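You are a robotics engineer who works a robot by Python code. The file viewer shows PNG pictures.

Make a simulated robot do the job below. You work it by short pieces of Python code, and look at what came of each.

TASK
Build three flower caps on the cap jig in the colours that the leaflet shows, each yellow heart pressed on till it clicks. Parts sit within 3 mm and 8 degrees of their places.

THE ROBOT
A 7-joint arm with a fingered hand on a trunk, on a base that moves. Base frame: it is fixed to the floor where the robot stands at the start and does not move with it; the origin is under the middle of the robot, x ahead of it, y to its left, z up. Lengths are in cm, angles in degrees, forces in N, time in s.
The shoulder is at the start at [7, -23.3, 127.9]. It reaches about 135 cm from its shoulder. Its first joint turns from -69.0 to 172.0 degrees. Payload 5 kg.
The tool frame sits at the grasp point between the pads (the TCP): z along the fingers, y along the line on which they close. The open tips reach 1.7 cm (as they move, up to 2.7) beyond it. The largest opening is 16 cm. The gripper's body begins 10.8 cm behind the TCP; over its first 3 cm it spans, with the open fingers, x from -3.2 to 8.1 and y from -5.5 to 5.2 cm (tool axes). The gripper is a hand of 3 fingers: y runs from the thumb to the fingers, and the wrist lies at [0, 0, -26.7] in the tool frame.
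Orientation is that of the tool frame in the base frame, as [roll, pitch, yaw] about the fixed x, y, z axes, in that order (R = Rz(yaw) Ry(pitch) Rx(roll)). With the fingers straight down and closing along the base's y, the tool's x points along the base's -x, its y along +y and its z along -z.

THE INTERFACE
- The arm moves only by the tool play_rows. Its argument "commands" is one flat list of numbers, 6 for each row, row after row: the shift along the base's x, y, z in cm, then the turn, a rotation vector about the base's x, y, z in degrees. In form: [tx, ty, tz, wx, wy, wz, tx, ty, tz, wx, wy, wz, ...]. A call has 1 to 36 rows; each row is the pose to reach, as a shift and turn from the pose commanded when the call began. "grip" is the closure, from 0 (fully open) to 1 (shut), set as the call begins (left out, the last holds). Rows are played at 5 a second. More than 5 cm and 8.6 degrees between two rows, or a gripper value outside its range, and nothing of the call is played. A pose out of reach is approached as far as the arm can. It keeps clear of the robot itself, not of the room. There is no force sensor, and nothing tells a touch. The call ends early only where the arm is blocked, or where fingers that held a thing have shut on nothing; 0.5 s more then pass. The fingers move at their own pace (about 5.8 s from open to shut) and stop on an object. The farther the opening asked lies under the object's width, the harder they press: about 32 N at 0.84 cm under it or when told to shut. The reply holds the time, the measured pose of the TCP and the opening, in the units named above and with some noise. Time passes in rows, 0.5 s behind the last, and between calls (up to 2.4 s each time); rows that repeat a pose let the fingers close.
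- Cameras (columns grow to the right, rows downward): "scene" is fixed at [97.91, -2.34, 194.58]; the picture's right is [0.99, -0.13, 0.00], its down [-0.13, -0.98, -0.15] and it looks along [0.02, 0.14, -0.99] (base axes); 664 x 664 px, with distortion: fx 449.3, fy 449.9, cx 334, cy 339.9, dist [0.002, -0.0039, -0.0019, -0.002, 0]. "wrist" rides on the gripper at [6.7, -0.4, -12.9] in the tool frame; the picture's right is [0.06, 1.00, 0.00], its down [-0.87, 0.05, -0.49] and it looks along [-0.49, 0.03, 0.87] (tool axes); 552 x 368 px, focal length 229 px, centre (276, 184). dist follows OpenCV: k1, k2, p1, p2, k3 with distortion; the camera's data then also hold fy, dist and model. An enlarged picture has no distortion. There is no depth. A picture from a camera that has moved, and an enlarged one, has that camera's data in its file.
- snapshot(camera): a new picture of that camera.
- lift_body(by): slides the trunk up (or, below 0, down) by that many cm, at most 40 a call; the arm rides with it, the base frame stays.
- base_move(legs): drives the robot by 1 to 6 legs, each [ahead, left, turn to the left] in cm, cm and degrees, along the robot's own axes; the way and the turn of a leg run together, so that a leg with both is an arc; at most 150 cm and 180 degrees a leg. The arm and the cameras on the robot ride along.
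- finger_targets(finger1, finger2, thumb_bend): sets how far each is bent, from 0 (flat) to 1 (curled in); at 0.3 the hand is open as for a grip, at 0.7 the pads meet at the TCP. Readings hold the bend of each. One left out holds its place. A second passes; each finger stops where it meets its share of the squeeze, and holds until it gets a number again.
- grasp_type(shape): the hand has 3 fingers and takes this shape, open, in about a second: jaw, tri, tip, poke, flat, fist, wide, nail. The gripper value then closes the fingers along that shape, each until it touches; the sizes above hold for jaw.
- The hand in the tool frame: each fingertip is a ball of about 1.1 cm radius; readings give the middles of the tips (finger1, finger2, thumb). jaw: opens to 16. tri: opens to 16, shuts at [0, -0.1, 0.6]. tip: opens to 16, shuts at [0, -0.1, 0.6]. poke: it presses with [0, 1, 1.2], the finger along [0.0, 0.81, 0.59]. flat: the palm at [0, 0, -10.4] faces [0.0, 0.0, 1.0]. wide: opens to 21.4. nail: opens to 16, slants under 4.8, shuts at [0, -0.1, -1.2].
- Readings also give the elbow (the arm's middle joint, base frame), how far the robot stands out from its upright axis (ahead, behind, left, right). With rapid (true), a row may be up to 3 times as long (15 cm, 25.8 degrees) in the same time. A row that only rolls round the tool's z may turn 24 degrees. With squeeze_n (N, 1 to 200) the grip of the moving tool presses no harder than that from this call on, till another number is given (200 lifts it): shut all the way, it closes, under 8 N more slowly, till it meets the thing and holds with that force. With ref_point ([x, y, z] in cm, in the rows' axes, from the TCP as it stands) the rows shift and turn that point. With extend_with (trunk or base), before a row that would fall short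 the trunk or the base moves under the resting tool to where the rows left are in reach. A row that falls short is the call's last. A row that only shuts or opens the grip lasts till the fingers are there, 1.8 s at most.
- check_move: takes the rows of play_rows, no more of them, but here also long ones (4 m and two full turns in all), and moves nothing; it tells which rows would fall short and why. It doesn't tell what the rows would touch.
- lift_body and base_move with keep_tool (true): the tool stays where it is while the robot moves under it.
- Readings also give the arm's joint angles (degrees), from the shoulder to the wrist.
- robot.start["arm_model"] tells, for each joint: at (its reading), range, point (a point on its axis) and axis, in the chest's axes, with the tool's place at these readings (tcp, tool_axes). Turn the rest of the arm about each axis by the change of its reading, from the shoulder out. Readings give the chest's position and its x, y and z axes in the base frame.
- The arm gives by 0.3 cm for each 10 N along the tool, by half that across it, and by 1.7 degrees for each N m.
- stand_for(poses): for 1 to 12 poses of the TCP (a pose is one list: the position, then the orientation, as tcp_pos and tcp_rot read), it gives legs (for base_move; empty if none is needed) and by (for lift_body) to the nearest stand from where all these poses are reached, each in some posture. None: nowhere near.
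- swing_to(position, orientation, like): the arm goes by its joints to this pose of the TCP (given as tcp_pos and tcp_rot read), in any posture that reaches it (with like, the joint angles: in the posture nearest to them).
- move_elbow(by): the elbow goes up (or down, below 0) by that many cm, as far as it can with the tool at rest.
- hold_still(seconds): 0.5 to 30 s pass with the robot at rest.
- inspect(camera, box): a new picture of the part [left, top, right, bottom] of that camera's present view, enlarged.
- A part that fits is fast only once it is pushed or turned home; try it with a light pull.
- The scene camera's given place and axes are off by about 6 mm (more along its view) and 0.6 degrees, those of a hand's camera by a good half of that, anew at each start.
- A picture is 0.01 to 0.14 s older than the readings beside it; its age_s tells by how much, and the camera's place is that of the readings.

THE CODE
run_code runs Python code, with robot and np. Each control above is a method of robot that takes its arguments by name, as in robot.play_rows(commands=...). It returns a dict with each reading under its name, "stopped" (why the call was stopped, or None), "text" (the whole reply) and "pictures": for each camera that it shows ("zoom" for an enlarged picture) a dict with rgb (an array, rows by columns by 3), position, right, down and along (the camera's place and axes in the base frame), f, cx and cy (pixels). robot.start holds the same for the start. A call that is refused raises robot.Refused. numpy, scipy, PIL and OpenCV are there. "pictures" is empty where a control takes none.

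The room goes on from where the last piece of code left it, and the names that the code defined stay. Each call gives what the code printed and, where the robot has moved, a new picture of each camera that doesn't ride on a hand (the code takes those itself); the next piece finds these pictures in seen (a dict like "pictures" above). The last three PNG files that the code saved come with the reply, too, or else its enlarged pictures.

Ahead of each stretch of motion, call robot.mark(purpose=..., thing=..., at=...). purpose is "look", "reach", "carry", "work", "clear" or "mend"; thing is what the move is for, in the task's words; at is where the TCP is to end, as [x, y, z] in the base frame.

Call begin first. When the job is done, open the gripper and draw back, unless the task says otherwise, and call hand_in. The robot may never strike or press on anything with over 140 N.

Request:
begin()

```text
The code runs in /workdir/runs/start0.
clock: 0.0
tcp_pos: [63.8, 32.67, 117.09]
tcp_rot: [180.0, -0.1, 179.9]
opening: 16.01
shape: jaw
bend: [0.3, 0.3, 0.3]
fingertips: [[1.5, 8.98, 0.78], [-1.48, 9.02, 0.68], [-0.02, -9.28, 0.53]]
joint angles: [119.3, -10.0, -95.1, 82.3, -83.7, 29.8, 92.6]
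elbow: [54.8, -9.74, 154.59]
trunk travel left (down, up): [-66.9, 27.1]
robot x, y, heading: [0.21, 0.22, 0.1]
stands out: [69.2, 28.0, 42.9, 31.3]
chest position: [0.57, -0.11, 127.76]
chest axes: [[1.0, 0.0, -0.0045], [0.0, 1.0, 0.0002], [0.0045, -0.0002, 1.0]]
at 0 s; pictures: scene
```

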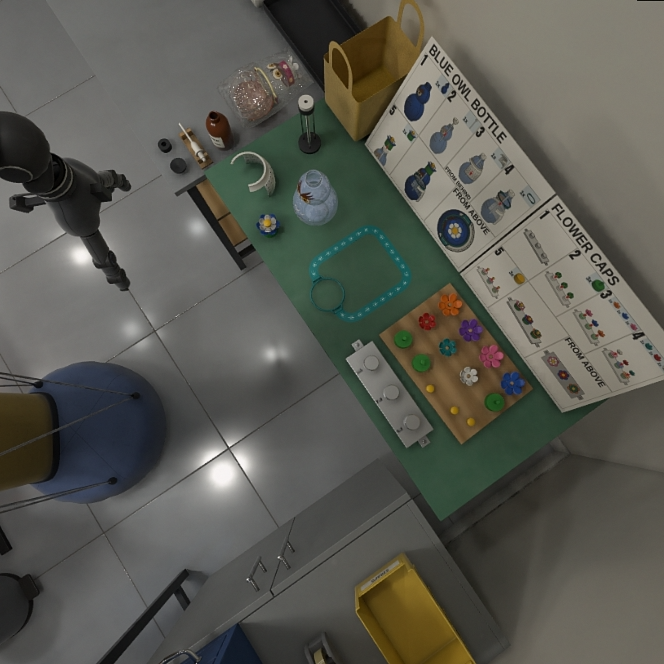

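```python
print(robot.start.keys())
print(robot.start['arm_model'])
from PIL import Image
r1=robot.inspect(camera='scene',box=[460,190,664,420])
r2=robot.inspect(camera='scene',box=[335,275,540,460])
for i,r in enumerate([r1,r2]):
    p=r['pictures']['zoom']; print({k:(v if k!='rgb' else v.shape) for k,v in p.items()})
    Image.fromarray(p['rgb']).save(f'z{i}.png')
```

```text
dict_keys(['stopped', 'text', 'clock', 'tcp_pos', 'tcp_rot', 'opening', 'shape', 'bend', 'fingertips', 'joint angles', 'elbow', 'trunk travel left (down, up)', 'robot x, y, heading', 'stands out', 'chest position', 'chest axes', 'pictures', 'arm_model'])
{'at': [119.3, -9.96, -95.09, 82.25, -83.7, 29.75, 92.57], 'range': [[-66.0, 170.0], [-23.0, 147.0], [-147.0, 147.0], [2.0, 144.0], [-84.0, 84.0], [-115.0, 115.0], [-172.0, 172.0]], 'point': [[6.42, -14.5, 0.09], [6.42, -23.3, 0.09], [20.86, -20.38, 8.27], [54.14, -9.88, 26.76], [57.83, 32.49, 24.61], [62.57, 32.7, 16.47], [62.61, 32.7, 10.97]], 'axis': [[0.0, -1.0, 0.0002], [0.4932, -0.0002, -0.8699], [0.8568, 0.1731, 0.4858], [-0.5046, 0.0875, 0.8589], [0.8633, 0.0392, 0.5032], [-0.0451, 0.999, -0.0004], [0.0081, -0.0001, -1.0]], 'slides': [False, False, False, False, False, False, False], 'tcp': [62.79, 32.7, -10.2], 'tool_axes': [[-1.0, -0.0002, -0.0081], [-0.0002, 1.0, -0.0001], [0.0081, -0.0001, -1.0]]}
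{'position': array([ 97.91,  -2.34, 194.58]), 'right': array([ 0.9916, -0.1291,  0.    ]), 'down': array([-0.1277, -0.9811, -0.1453]), 'along': array([ 0.0188,  0.1441, -0.9894]), 'f': 1295.6, 'cx': -314.2, 'cy': 430.9, 'age_s': 0.07, 'rgb': (664, 664, 3)}
{'position': array([ 97.91,  -2.34, 194.58]), 'right': array([ 0.9916, -0.1291,  0.    ]), 'down': array([-0.1277, -0.9811, -0.1453]), 'along': array([ 0.0188,  0.1441, -0.9894]), 'f': 1449.5, 'cx': -3.3, 'cy': 242.0, 'age_s': 0.07, 'rgb': (664, 664, 3)}
at 0 s; pictures: z0.png, z1.png
```

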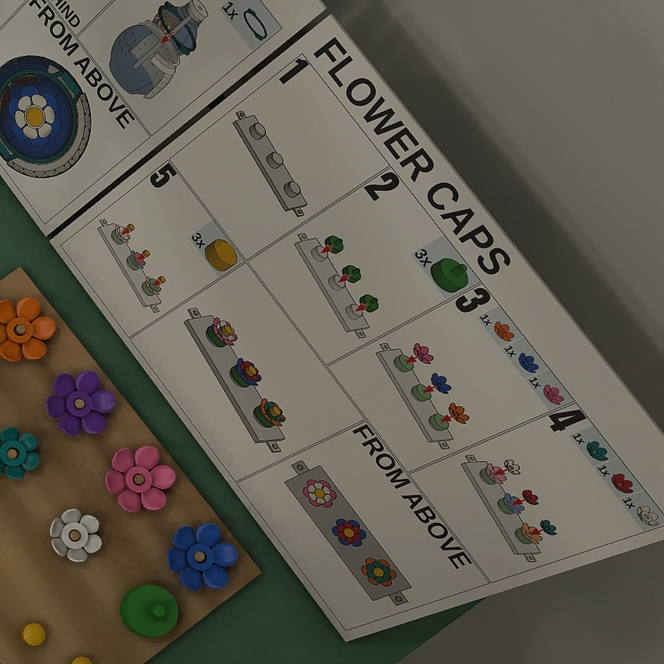

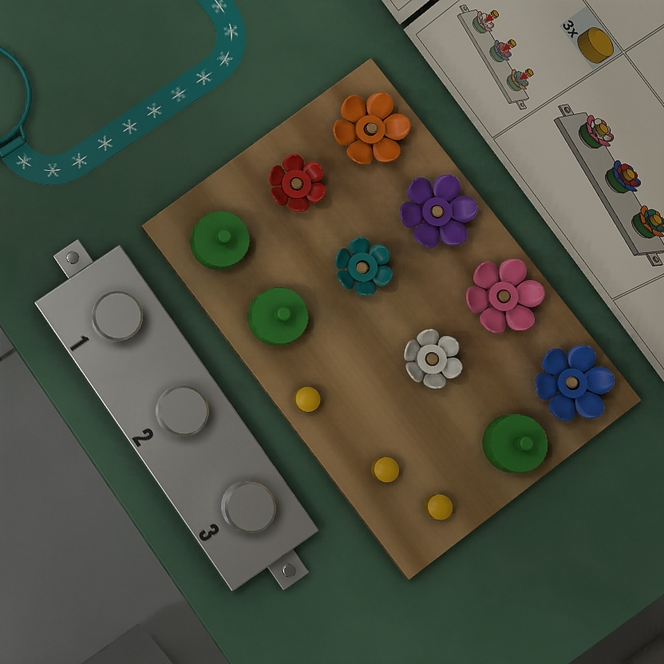

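```python
import cv2
def zoom(box,name=None,cam='scene',rot=None):
    r=robot.inspect(camera=cam,box=box); p=r['pictures']['zoom']
    im=Image.fromarray(p['rgb'])
    if rot: im=im.resize((1000,1000),Image.LANCZOS).rotate(rot,Image.BICUBIC)
    if name: im.save(name)
    return p
a=zoom([520,320,620,420],'a.png',rot=54)
b=zoom([565,285,664,384],'b.png',rot=54)
c=zoom([465,250,565,350],'c.png',rot=54)
```

```text
at 0 s; pictures: a.png, b.png, c.png
```

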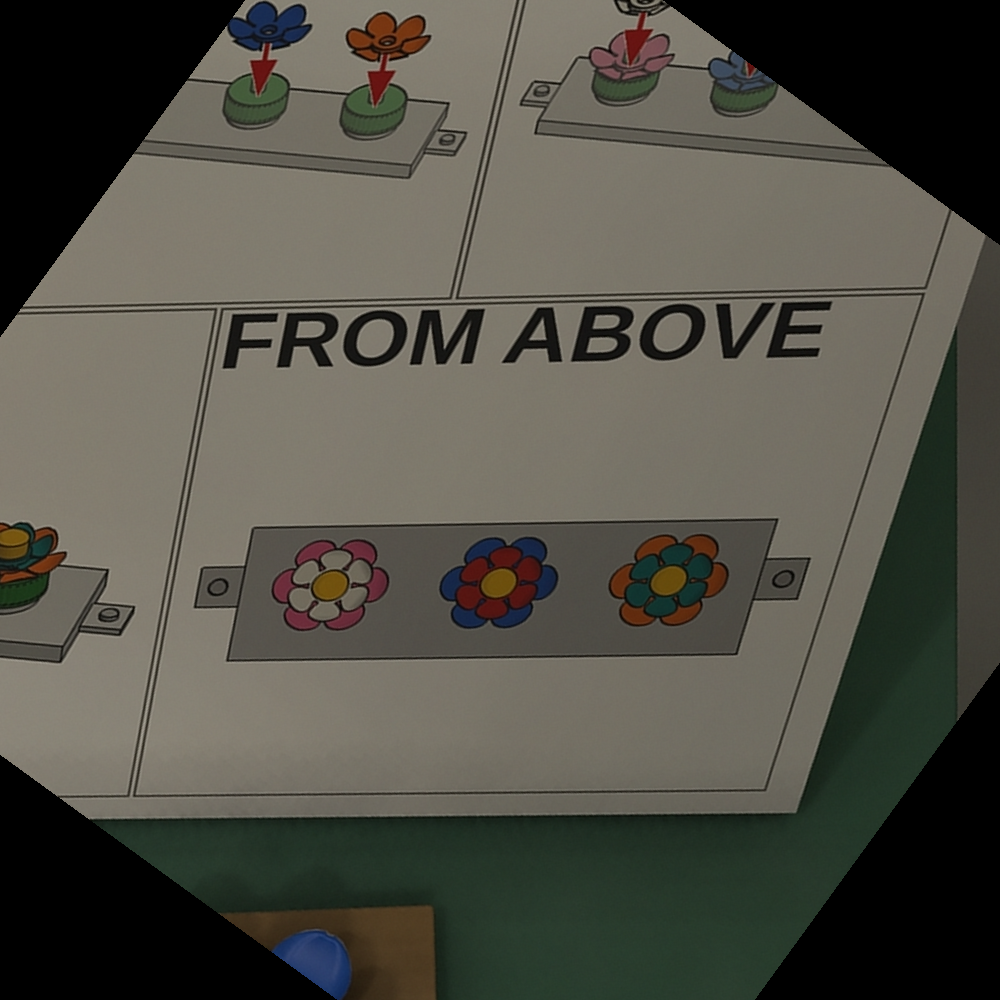

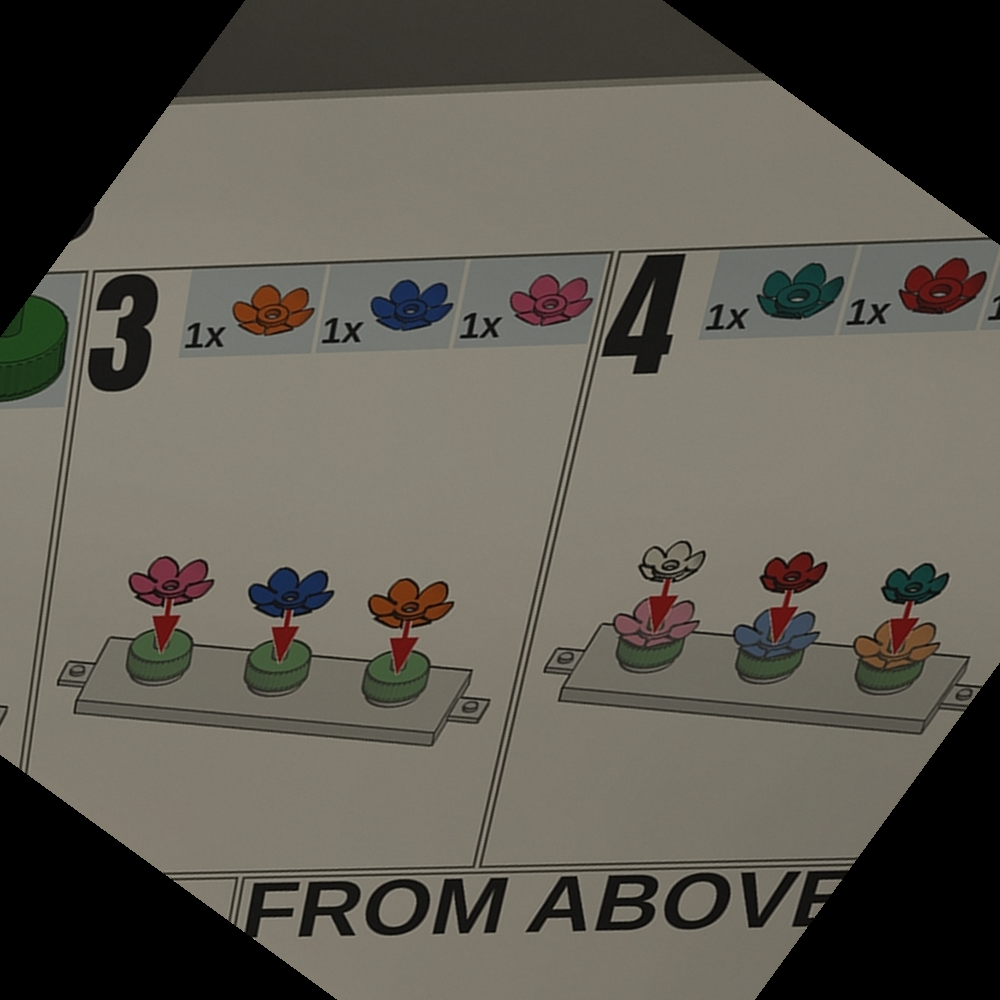

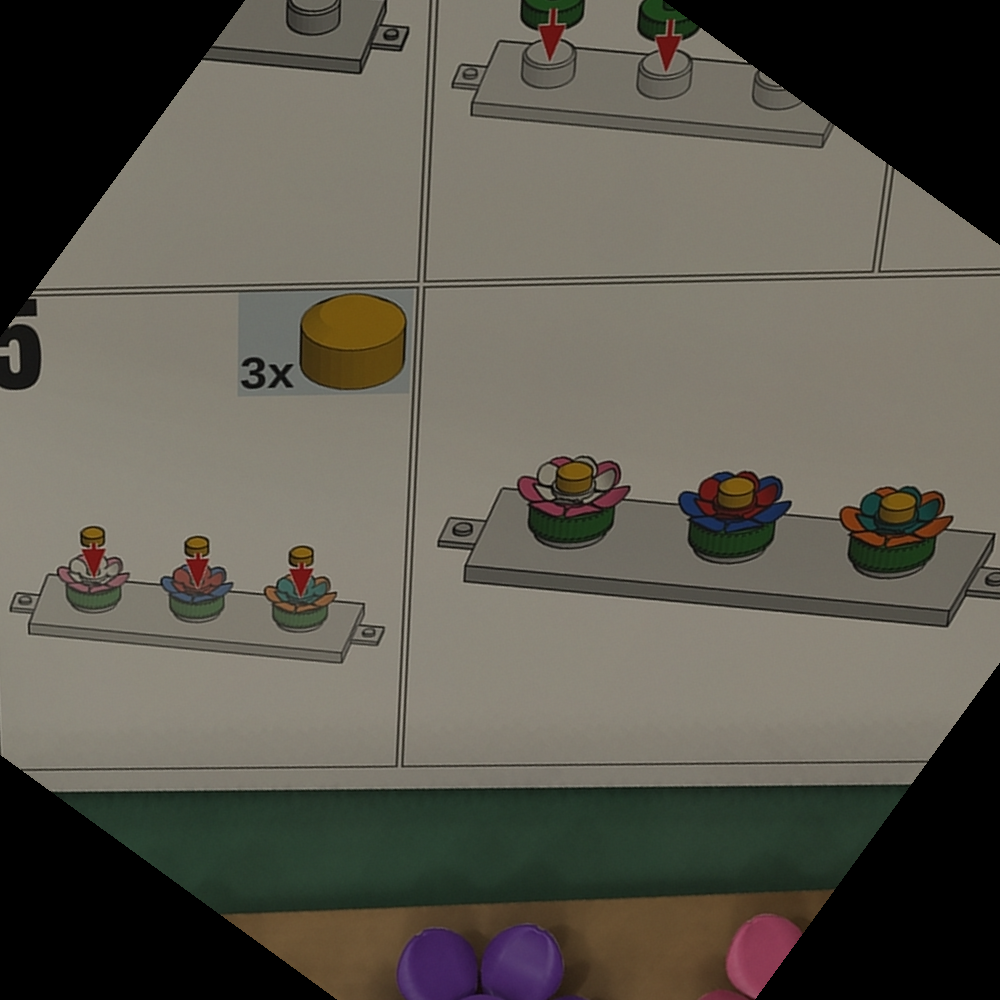

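```python
a=zoom([535,345,595,405],'a.png',rot=54)
b=zoom([520,220,620,320],'b.png',rot=54)
c=zoom([495,290,555,350],'c.png',rot=54)
```

```text
at 0 s; pictures: a.png, b.png, c.png
```

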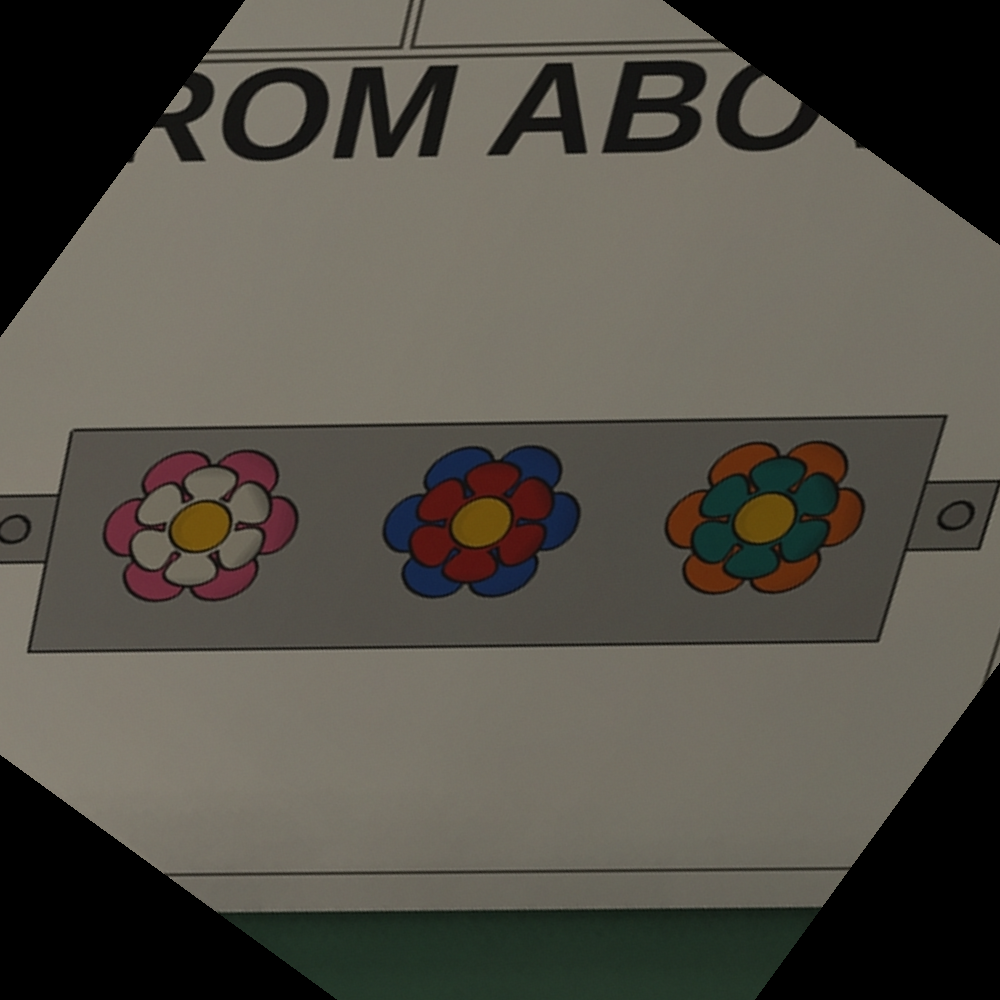

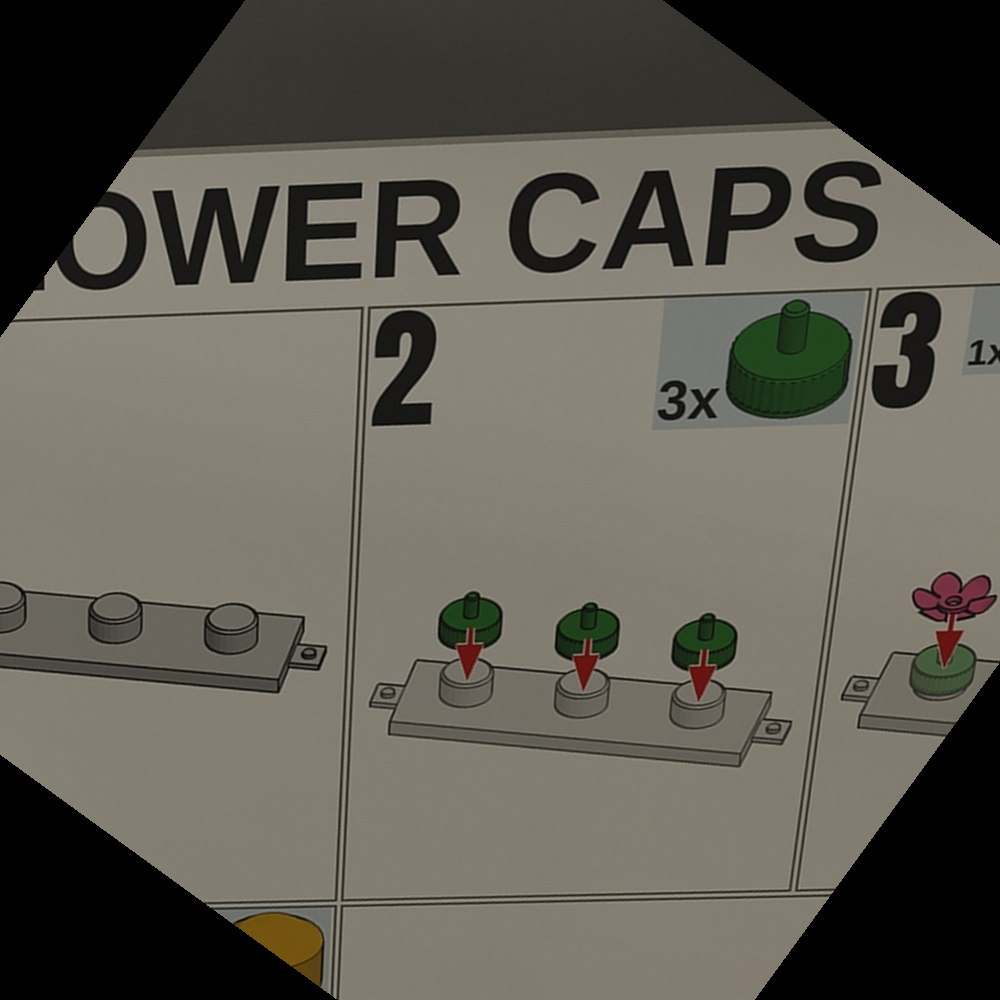

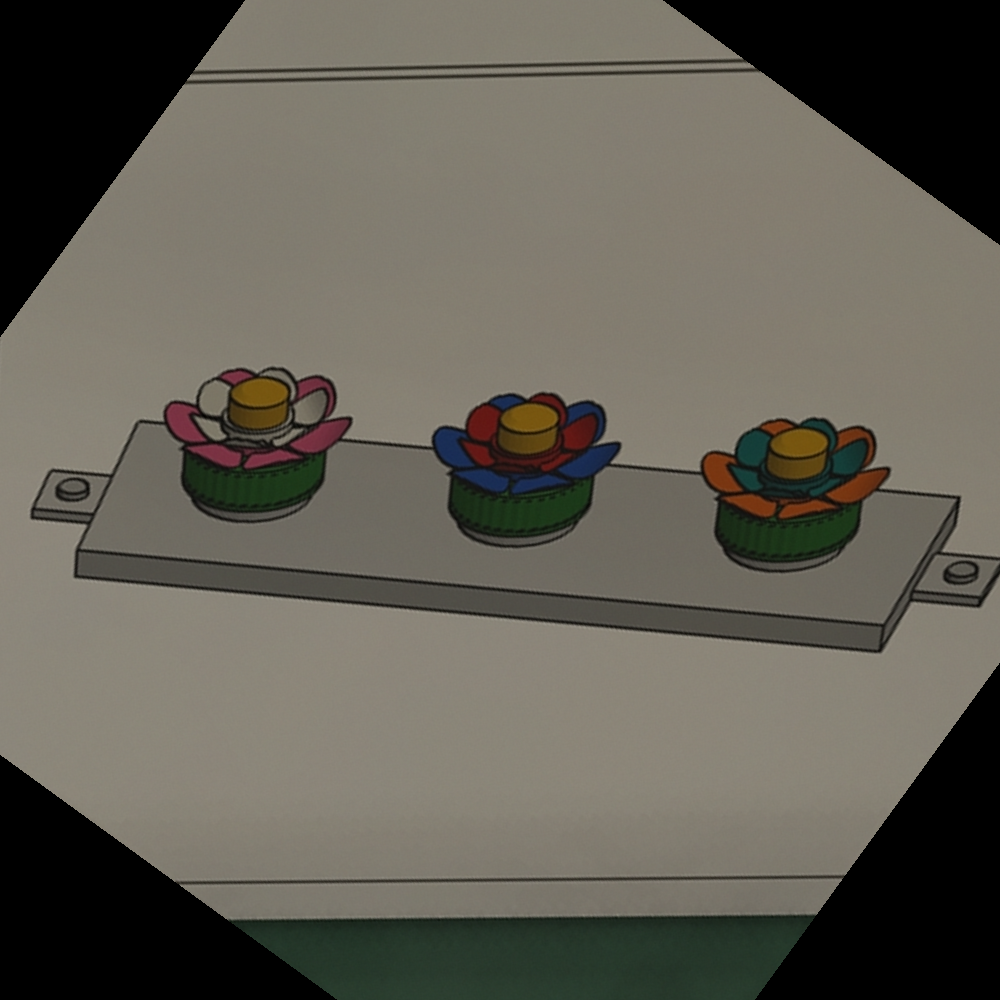

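```python
a=zoom([385,285,490,390],'a.png')
b=zoom([420,335,530,445],'b.png')
w0=robot.snapshot(camera='wrist')['pictures']['wrist']
Image.fromarray(w0['rgb']).resize((1104,736)).save('c.png')
print({k:v for k,v in w0.items() if k!='rgb'})
```

```text
{'position': array([ 57.13,  32.27, 129.85]), 'right': array([-6.140e-02,  9.981e-01,  5.000e-04]), 'down': array([0.87  , 0.0532, 0.4902]), 'along': array([ 0.4893,  0.0306, -0.8716]), 'f': 229.0, 'cx': 276.0, 'cy': 184.0, 'age_s': 0.072}
at 0 s; pictures: a.png, b.png, c.png
```

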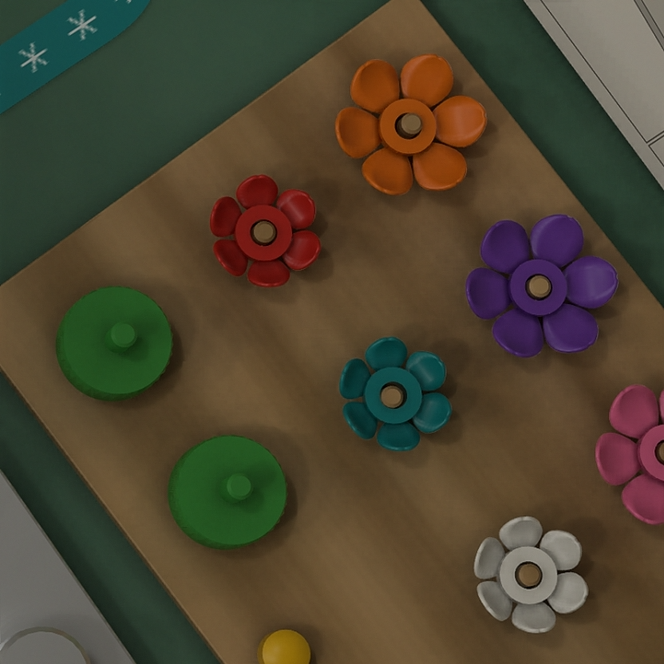

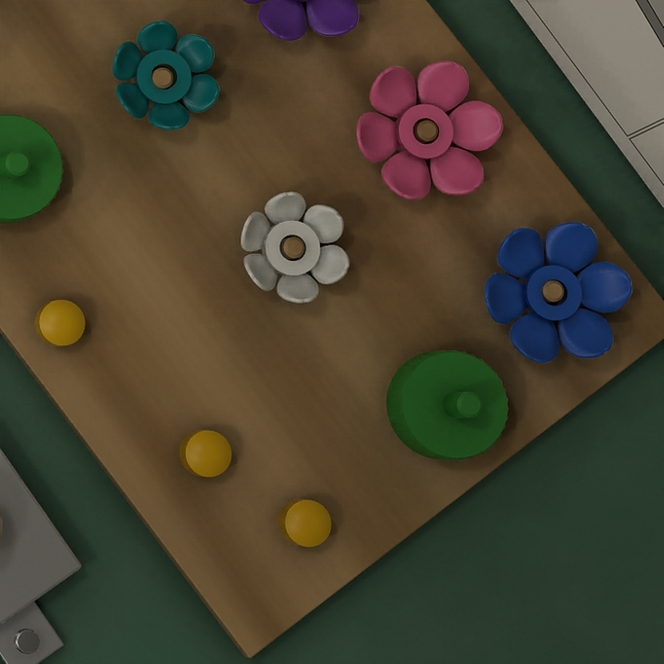

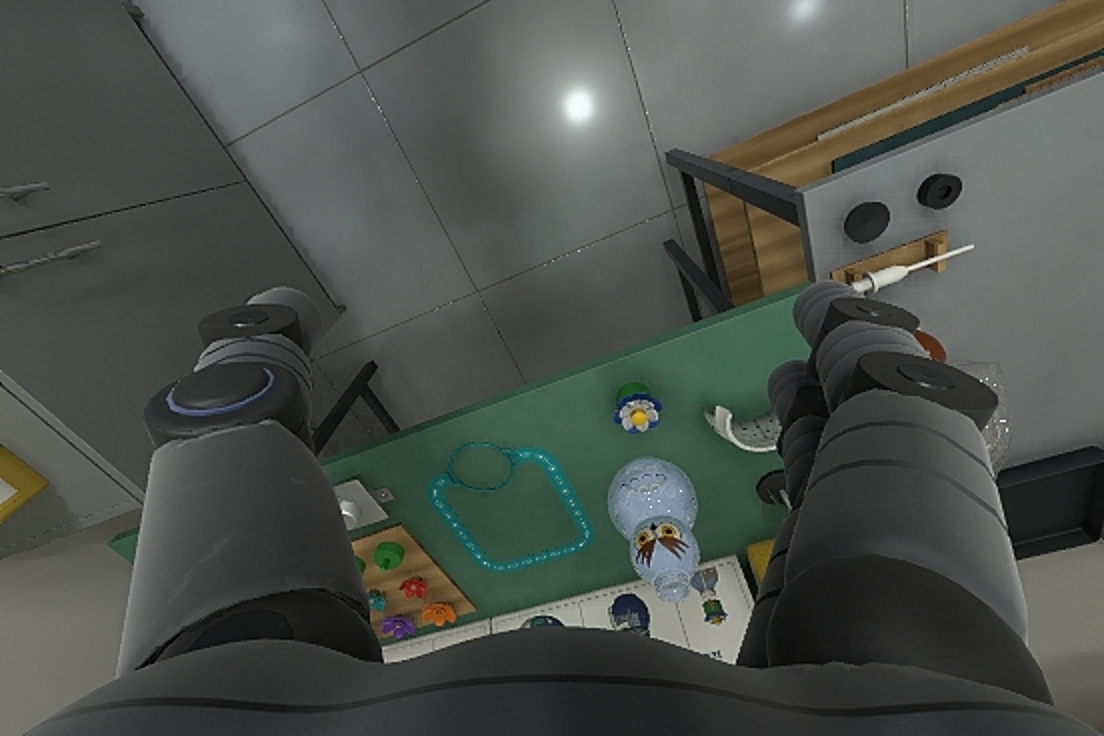

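```python
from scipy.spatial.transform import Rotation as Rot
from scipy.optimize import least_squares
np.set_printoptions(precision=2,suppress=True,linewidth=160)
def ray(p,u,v):
    d=np.array(p['along'])+np.array(p['right'])*(u-p['cx'])/p['f']+np.array(p['down'])*(v-p['cy'])/p['f']
    return np.array(p['position'],float),d/np.linalg.norm(d)
def onz(p,u,v,z):
    o,d=ray(p,u,v); return o+d*(z-o[2])/d[2]
def proj(p,X):
    d=np.array(X,float)-p['position']; z=d@p['along']
    return np.stack([p['cx']+p['f']*(d@p['right'])/z,p['cy']+p['f']*(d@p['down'])/z],-1)
def tri(rays):
    A=np.zeros((3,3));b=np.zeros(3)
    for o,d in rays:
        M=np.eye(3)-np.outer(d,d);A+=M;b+=M@o
    X=np.linalg.solve(A,b)
    return X,[np.linalg.norm(np.cross(X-o,d)) for o,d in rays]
wz0=zoom([150,230,270,322],'a.png',cam='wrist')
print({k:(v if k!='rgb' else v.shape) for k,v in wz0.items()})
wz1=zoom([280,180,372,241],'b.png',cam='wrist')
sz1=zoom([215,170,325,280],'c.png')
S0=r2['pictures']['zoom']
```

```text
{'position': array([ 57.13,  32.27, 129.85]), 'right': array([-0.06,  1.  ,  0.  ]), 'down': array([0.87, 0.05, 0.49]), 'along': array([ 0.49,  0.03, -0.87]), 'f': 915.9, 'cx': 540.0, 'cy': -184.0, 'age_s': 0.072, 'rgb': (368, 552, 3)}
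at 0 s; pictures: a.png, b.png, c.png
```

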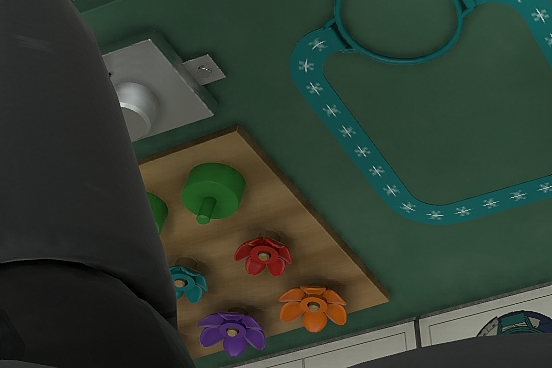

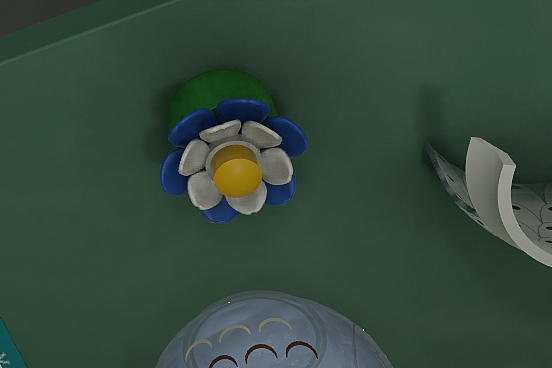

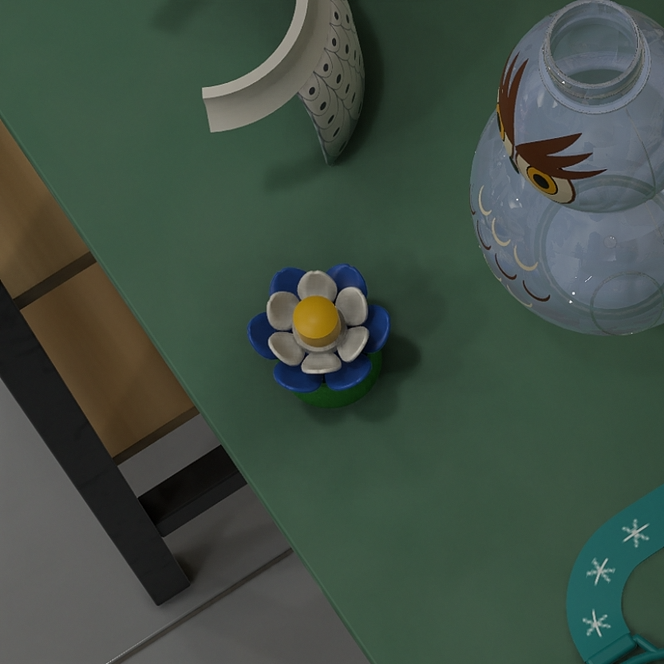

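```python
pairs={'trayA':((142,227),(238,131)),'trayB':((372,58),(389,301)),'bolt':((72,257),(204,69)),'jigc1':((35,302),(150,39)),'jigc2':((120,245),(214,115)),
'peg_or':((372,128),(313,307)),'peg_red':((297,183),(264,257)),'peg_pur':((438,211),(232,333)),'stem':((224,236),(203,219))}
for k,(s,w) in pairs.items():
    X,e=tri([ray(S0,*s),ray(wz0,*w)]);print(k,X,np.round(e,2))
print(tri([ray(sz1,315,317),ray(wz1,237,177)]))
Z=76
for k,s in {'post1':(118,315),'post2':(183,410),'post3':(250,506),'trayC':(640,400),'trayD':(409,579),'blue':(573,382),'cap3':(526,443),'h3':(440,507)}.items(): print(k,onz(S0,*s,Z))
```

```text
trayA [111.4   13.57  82.73] [0.1 0.1]
trayB [131.4   24.42  82.68] [0.36 0.36]
bolt [105.59  11.84  82.55] [0.23 0.23]
jigc1 [102.28   8.74  83.23] [0.14 0.14]
jigc2 [109.4   12.26  83.17] [0.18 0.18]
peg_or [129.95  18.49  84.35] [0.35 0.35]
peg_red [123.48  15.02  84.47] [0.27 0.27]
peg_pur [133.93  11.46  84.33] [0.29 0.29]
stem [117.    11.52  86.05] [0.2 0.2]
(array([87.15, 44.42, 87.34]), [np.float64(0.3821781520345103), np.float64(0.3821781520345062)])
post1 [109.25   7.64  76.  ]
post2 [113.4   -0.71  76.  ]
post3 [117.62  -9.01  76.  ]
trayC [150.4   -4.72  76.  ]
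trayD [129.34 -16.33  76.  ]
blue [145.26  -2.57  76.  ]
cap3 [140.57  -6.93  76.  ]
h3 [132.77 -11.06  76.  ]
at 0 s; pictures: none, as the robot has not moved
```

```python
F=zoom([0,0,664,664],None)
Image.fromarray(F['rgb']).resize((1328,1328),Image.LANCZOS).save('a.png')
poses=[]
for yaw in (206.7,):
  for p in [(108,7,88),(116,-9,88),(130,18,85),(141,-4,85),(130,-11,85),(108,7,100),(141,-4,97),(117,11,85)]:
    poses.append(list(p)+[180,0,yaw-360])
print(robot.stand_for(poses=poses)['text'])
```

```text
legs: [[52.5, 0.0, 0.0]]
by: 0.0
at 0 s; pictures: scene, a.png
```

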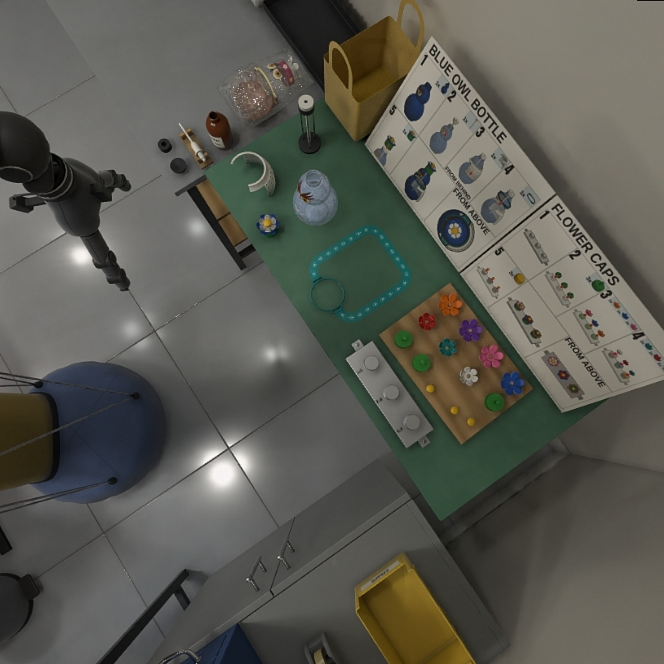

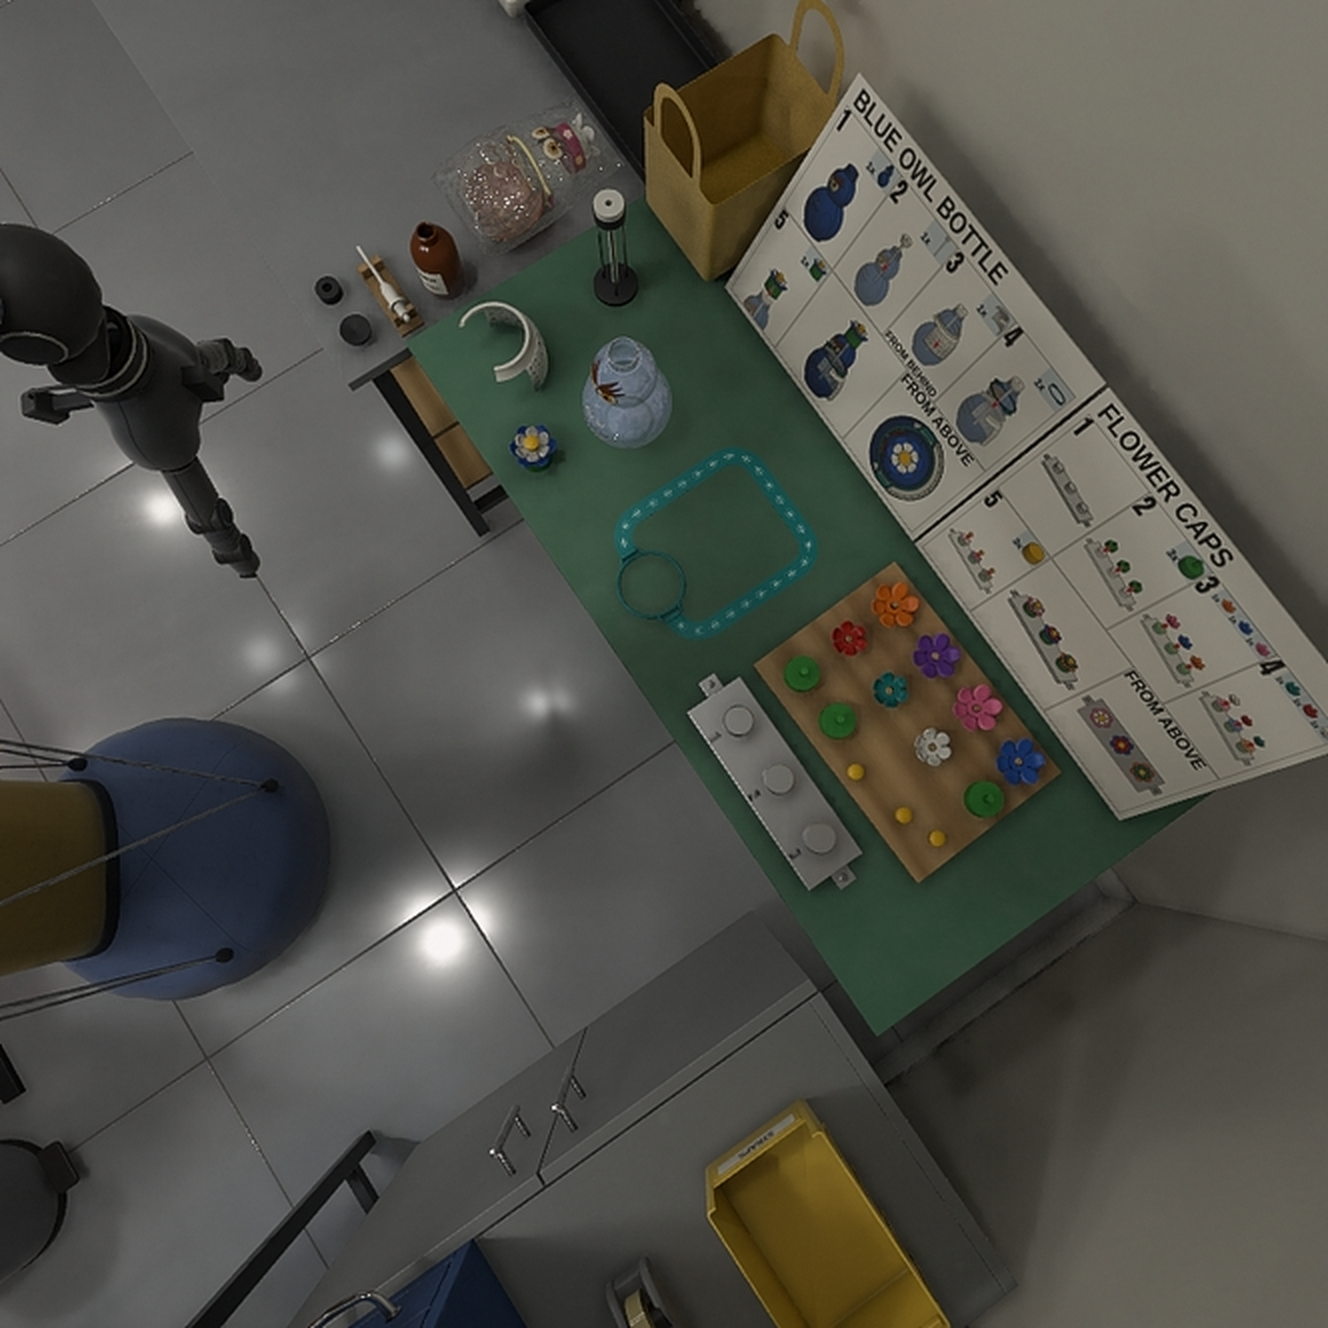

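```python
for k,(u,v,z) in {'cab0':(760,910,0),'cab1':(420,1140,0),'tabR':(877,1035,81.8),'tabL':(408,340,81.8),'leg':(484,533,0),'leaf0':(918,541,82),'leaf1':(1120,818,82),'base':(330,850,20)}.items():
    print(k,onz(F,u/2,v/2,z))
AM=robot.start['arm_model']
AT=np.array(AM['at']);PT=np.array(AM['point']);AX=np.array(AM['axis']);RG=np.array(AM['range'])
def fk(q):
    R=np.eye(3);t=np.zeros(3);pts=[]
    for i in range(7):
        pts.append(R@PT[i]+t)
        Ri=Rot.from_rotvec(AX[i]/np.linalg.norm(AX[i])*np.radians(q[i]-AT[i])).as_matrix()
        ti=PT[i]-Ri@PT[i]
        t=R@ti+t;R=R@Ri
    return R@np.array(AM['tcp'])+t,R@np.array(AM['tool_axes']).T,np.array(pts)
def Rd(psi): return Rot.from_euler('xyz',[180,0,180+psi],degrees=True).as_matrix()
def ik(p,R,q0,w=0.002):
    def f(q):
        a,b,_=fk(q); return np.r_[a-p,np.degrees(Rot.from_matrix(b@R.T).as_rotvec()),w*(q-q0)]
    s=least_squares(f,np.clip(q0,RG[:,0]+.1,RG[:,1]-.1),bounds=(RG[:,0],RG[:,1]))
    return s.x,np.linalg.norm(s.fun[:6])
def test(bx,by,h,zc,psi,q0=AT):
    Rb=Rot.from_euler('z',h,degrees=True).as_matrix();c=np.array([bx,by,zc]);q=q0.copy()
    for p in [(117,11,100),(117,11,85),(108,7,88),(116,-9,88),(130,18,85),(141,-4,85),(130,-11,85)]:
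        q,e=ik(Rb.T@(np.array(p)-c),Rb.T@Rd(psi),q)
        print(p,q.round(0),round(e,2),(Rb@fk(q)[2][3]+c).round(0))
test(55,0,0,127.8,26.7);print();test(58,5,0,127.8,26.7);print();test(55,0,0,115,26.7)
```

```text
cab0 [115.27 -26.55   0.  ]
cab1 [ 39.76 -62.85   0.  ]
tabR [119.82 -32.68  81.8 ]
tabL [71.7  63.82 81.8 ]
leg [65.57 63.24  0.  ]
leaf0 [135.1   27.24  82.  ]
leaf1 [153.95 -11.11  82.  ]
base [33.3  -2.33 20.  ]
(117, 11, 100) [ 110.   11. -104.  110.  -74.   15.   72.] 0.0 [114. -31. 146.]
(117, 11, 85) [ 100.    9. -111.  108.  -68.    4.   71.] 0.0 [117. -29. 136.]
(108, 7, 88) [ 102.   13. -109.  122.  -70.    2.   81.] 0.0 [116. -32. 139.]
(116, -9, 88) [ 105.   30. -115.  121.  -69.    2.   62.] 0.0 [110. -48. 139.]
(130, 18, 85) [  99.    0. -113.   84.  -68.   12.   57.] 0.0 [117. -20. 136.]
(141, -4, 85) [ 101.   15. -119.   81.  -65.   15.   39.] 0.0 [116. -35. 137.]
(130, -11, 85) [ 104.   27. -120.  102.  -65.    8.   47.] 0.0 [112. -46. 138.]

(117, 11, 100) [ 110.   17. -103.  118.  -74.   14.   74.] 0.0 [116. -31. 146.]
(117, 11, 85) [ 100.   14. -111.  115.  -69.    1.   72.] 0.0 [119. -29. 136.]
(108, 7, 88) [ 102.   18. -109.  129.  -71.   -1.   83.] 0.0 [118. -32. 138.]
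(116, -9, 88) [ 104.   36. -115.  127.  -70.    0.   61.] 0.0 [111. -49. 138.]
(130, 18, 85) [  99.    6. -111.   93.  -69.    8.   59.] 0.0 [120. -21. 135.]
(141, -4, 85) [ 101.   22. -118.   88.  -67.   11.   39.] 0.0 [117. -36. 137.]
(130, -11, 85) [ 103.   33. -119.  107.  -67.    5.   45.] 0.0 [112. -46. 138.]

(117, 11, 100) [117.  12. -98. 108. -80.  25.  70.] 0.0 [111. -32. 141.]
(117, 11, 85) [ 108.   11. -104.  110.  -74.   13.   72.] 0.0 [115. -31. 131.]
(108, 7, 88) [ 110.   15. -101.  124.  -75.   14.   82.] 0.0 [113. -34. 134.]
(116, -9, 88) [ 112.   32. -106.  123.  -76.   13.   63.] 0.0 [108. -50. 133.]
(130, 18, 85) [ 107.    2. -108.   86.  -74.   18.   57.] 0.0 [116. -21. 130.]
(141, -4, 85) [ 108.   17. -115.   83.  -73.   20.   38.] 0.0 [114. -36. 131.]
(130, -11, 85) [ 111.   29. -114.  104.  -73.   15.   47.] 0.0 [110. -47. 132.]
at 0 s; pictures: none, as the robot has not moved
```

```python
SZ=[zoom(b) for b in ([335,325,445,435],[360,360,470,470],[372,275,482,385],[425,280,535,390],[425,335,535,445])]
TH=26.7
eU=np.array([np.sin(np.radians(TH)),-np.cos(np.radians(TH)),0]);eV=np.array([np.cos(np.radians(TH)),np.sin(np.radians(TH)),0])
O=onz(S0,183,410,85.2)*[1,1,0]
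def ortho(pics,z,u0,u1,v0,v1,s=30,O=O):
    us=np.arange(u0,u1,1/s);vs=np.arange(v1,v0,-1/s)
    U,V=np.meshgrid(us,vs);X=O+U[...,None]*eU+V[...,None]*eV+[0,0,z]
    acc=np.zeros(U.shape+(3,));n=np.zeros(U.shape)
    for p in pics:
        uv=proj(p,X).astype(np.float32);h,w=p['rgb'].shape[:2]
        m=(uv[...,0]>1)&(uv[...,0]<w-2)&(uv[...,1]>1)&(uv[...,1]<h-2)
        acc+=cv2.remap(p['rgb'],uv[...,0],uv[...,1],cv2.INTER_CUBIC)*m[...,None];n+=m
    return (acc/np.maximum(n,1)[...,None]).astype(np.uint8)
im=ortho(SZ,84.4,-18,18,-6,28,s=35)
im=np.clip(im*1.4,0,255).astype(np.uint8)
for u in range(-15,18,5): cv2.line(im,(int((u+18)*35),0),(int((u+18)*35),15),(255,255,255));cv2.putText(im,str(u),(int((u+18)*35),30),0,.5,(255,255,255))
for v in range(-5,28,5): cv2.line(im,(0,int((28-v)*35)),(15,int((28-v)*35)),(255,255,255));cv2.putText(im,str(v),(18,int((28-v)*35)),0,.5,(255,255,255))
Image.fromarray(im).save('a.png');print(O)
```

```text
[112.2   -0.84   0.  ]
at 0 s; pictures: a.png
```

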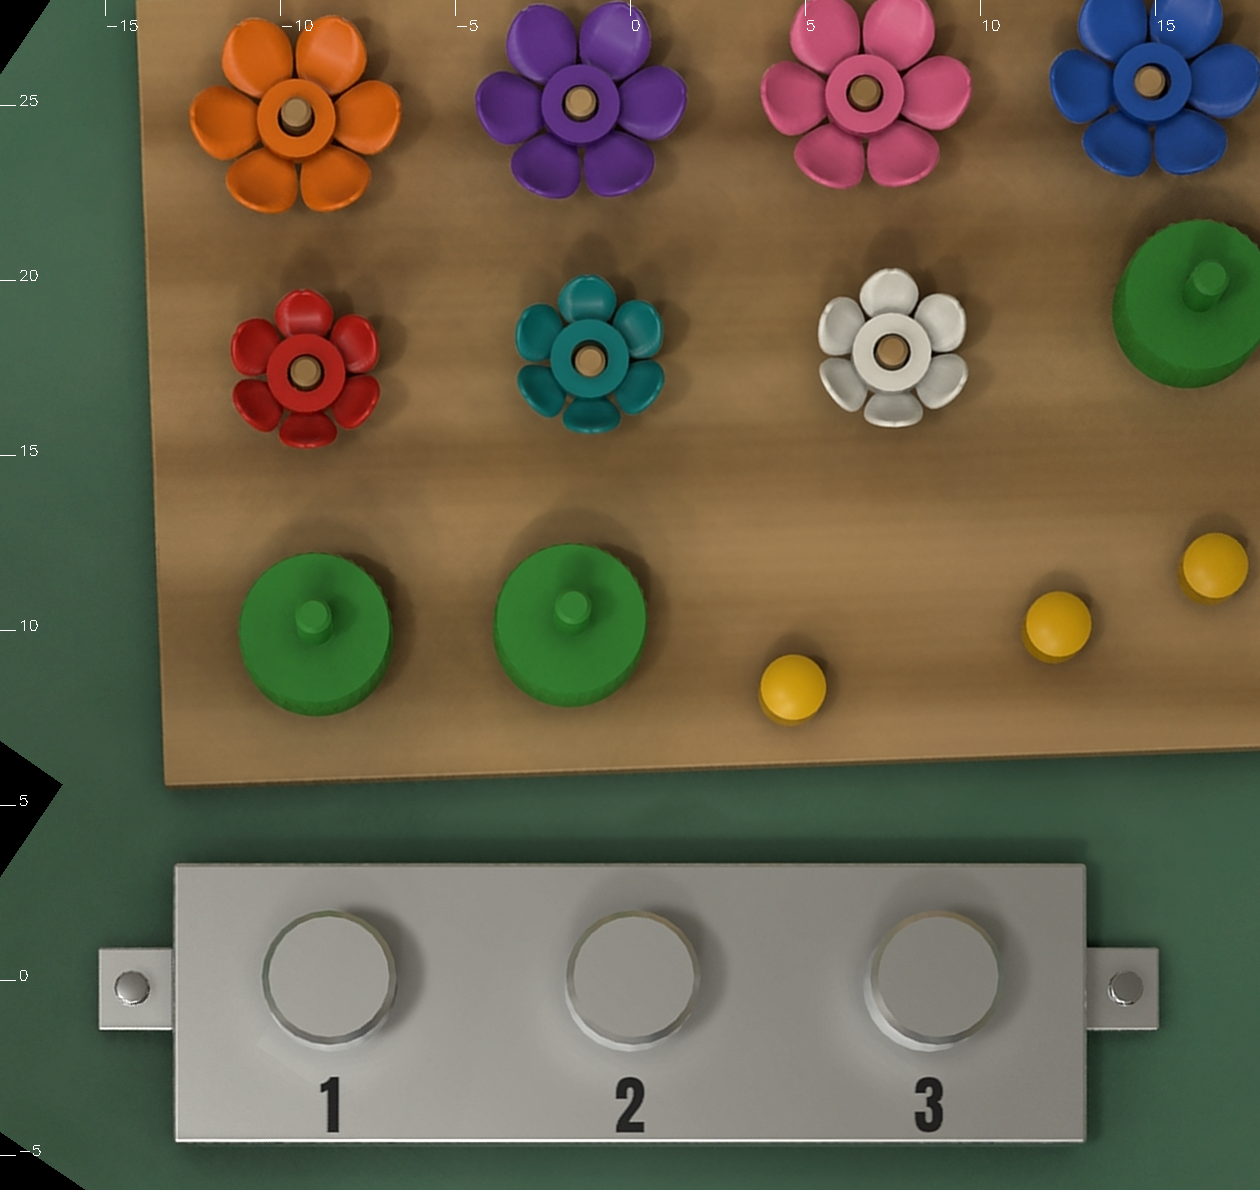

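```python
robot.mark(purpose='reach',thing='green cap',at=[118.8,32.7,117.1])
r=robot.base_move(legs=[[55,0,0]])
print(r['text'])
W1=robot.snapshot(camera='wrist');print(W1['text'])
Image.fromarray(W1['pictures']['wrist']['rgb']).resize((1104,736),Image.LANCZOS).save('a.png')
```

```text
clock: 3.9
tcp_pos: [117.92, 33.81, 117.05]
tcp_rot: [180.0, -0.2, -179.2]
opening: 16.01
shape: jaw
bend: [0.3, 0.3, 0.3]
fingertips: [[1.5, 8.98, 0.78], [-1.48, 9.02, 0.68], [-0.02, -9.28, 0.53]]
joint angles: [119.3, -9.9, -95.0, 82.4, -83.7, 29.8, 92.7]
elbow: [109.67, -8.74, 154.56]
trunk travel left (down, up): [-66.9, 27.1]
robot x, y, heading: [54.66, 0.44, 0.7]
stands out: [69.3, 28.0, 42.9, 31.3]
chest position: [55.14, 0.34, 127.9]
chest axes: [[0.9999, 0.0134, -0.0059], [-0.0134, 0.9999, 0.0001], [0.0059, -0.0001, 1.0]]
taken
at 4 s; pictures: scene, a.png
```

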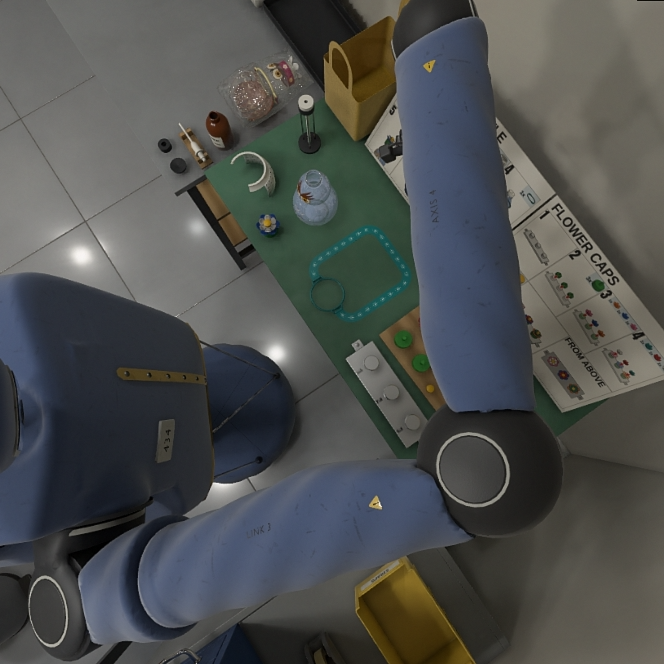

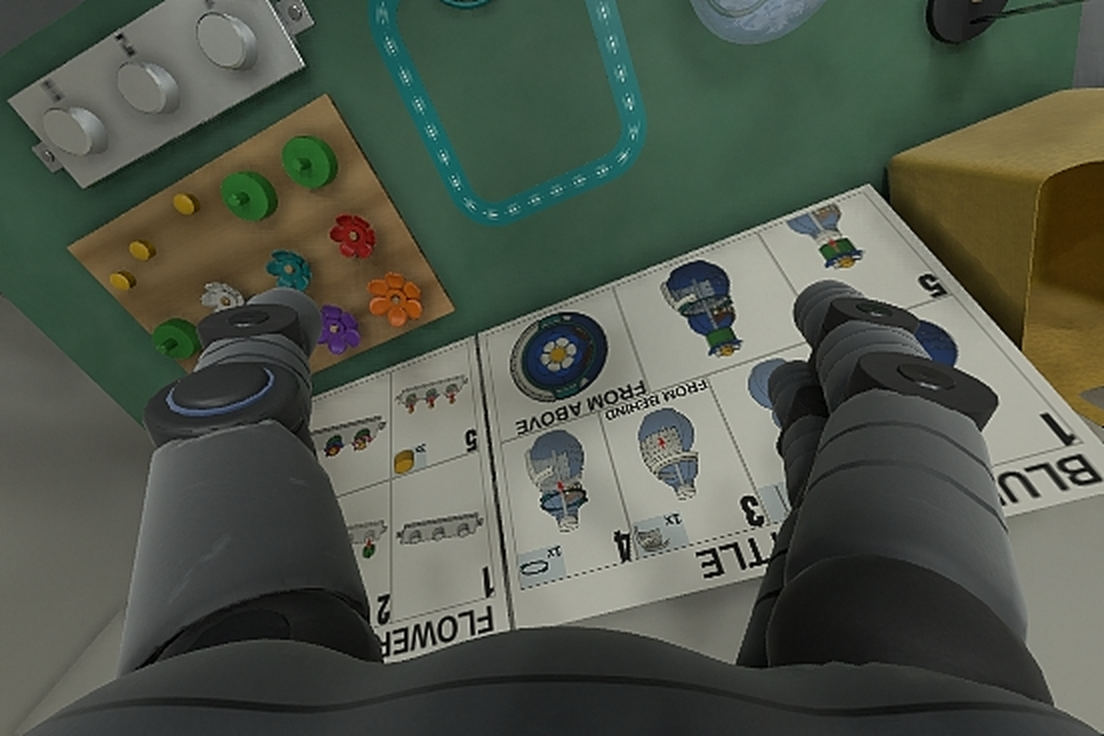

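```python
import time
VIEWS={}
def mosaic(name,S=4,cols=None,rows=None):
    tw,th=552//S,368/S
    big=np.zeros((368*S,552*S,3),np.uint8);P=[];f=229.0*S
    for j in (rows or range(S)):
        for i in (cols or range(S)):
            r=robot.inspect(camera='wrist',box=[i*tw,j*th,(i+1)*tw,(j+1)*th]);p=r['pictures']['zoom']
            big[j*368:(j+1)*368,i*552:(i+1)*552]=p['rgb']
            P.append(np.r_[p['position'],p['right'],p['down'],p['along'],p['f'],p['cx']+i*552,p['cy']+j*368])
    P=np.array(P);m=P.mean(0)
    v=dict(rgb=big,position=m[:3],right=m[3:6],down=m[6:9],along=m[9:12],f=m[12],cx=m[13],cy=m[14],sd=P.std(0))
    VIEWS[name]=v;return v
t=time.time();v=mosaic('v1');print(time.time()-t)
with np.printoptions(precision=4): print(v['sd'],v['position'],v['f'],v['cx'],v['cy'])
print(W1.keys())
Image.fromarray(v['rgb'][:800,:1100]).save('a.png')
```

```text
3.217517375946045
[0. 0. 0. 0. 0. 0. 0. 0. 0. 0. 0. 0. 0. 0. 0.] [111.12  33.33 129.84] 915.8999999999997 1104.0 736.0
dict_keys(['stopped', 'text', 'taken', 'pictures'])
at 4 s; pictures: a.png
```

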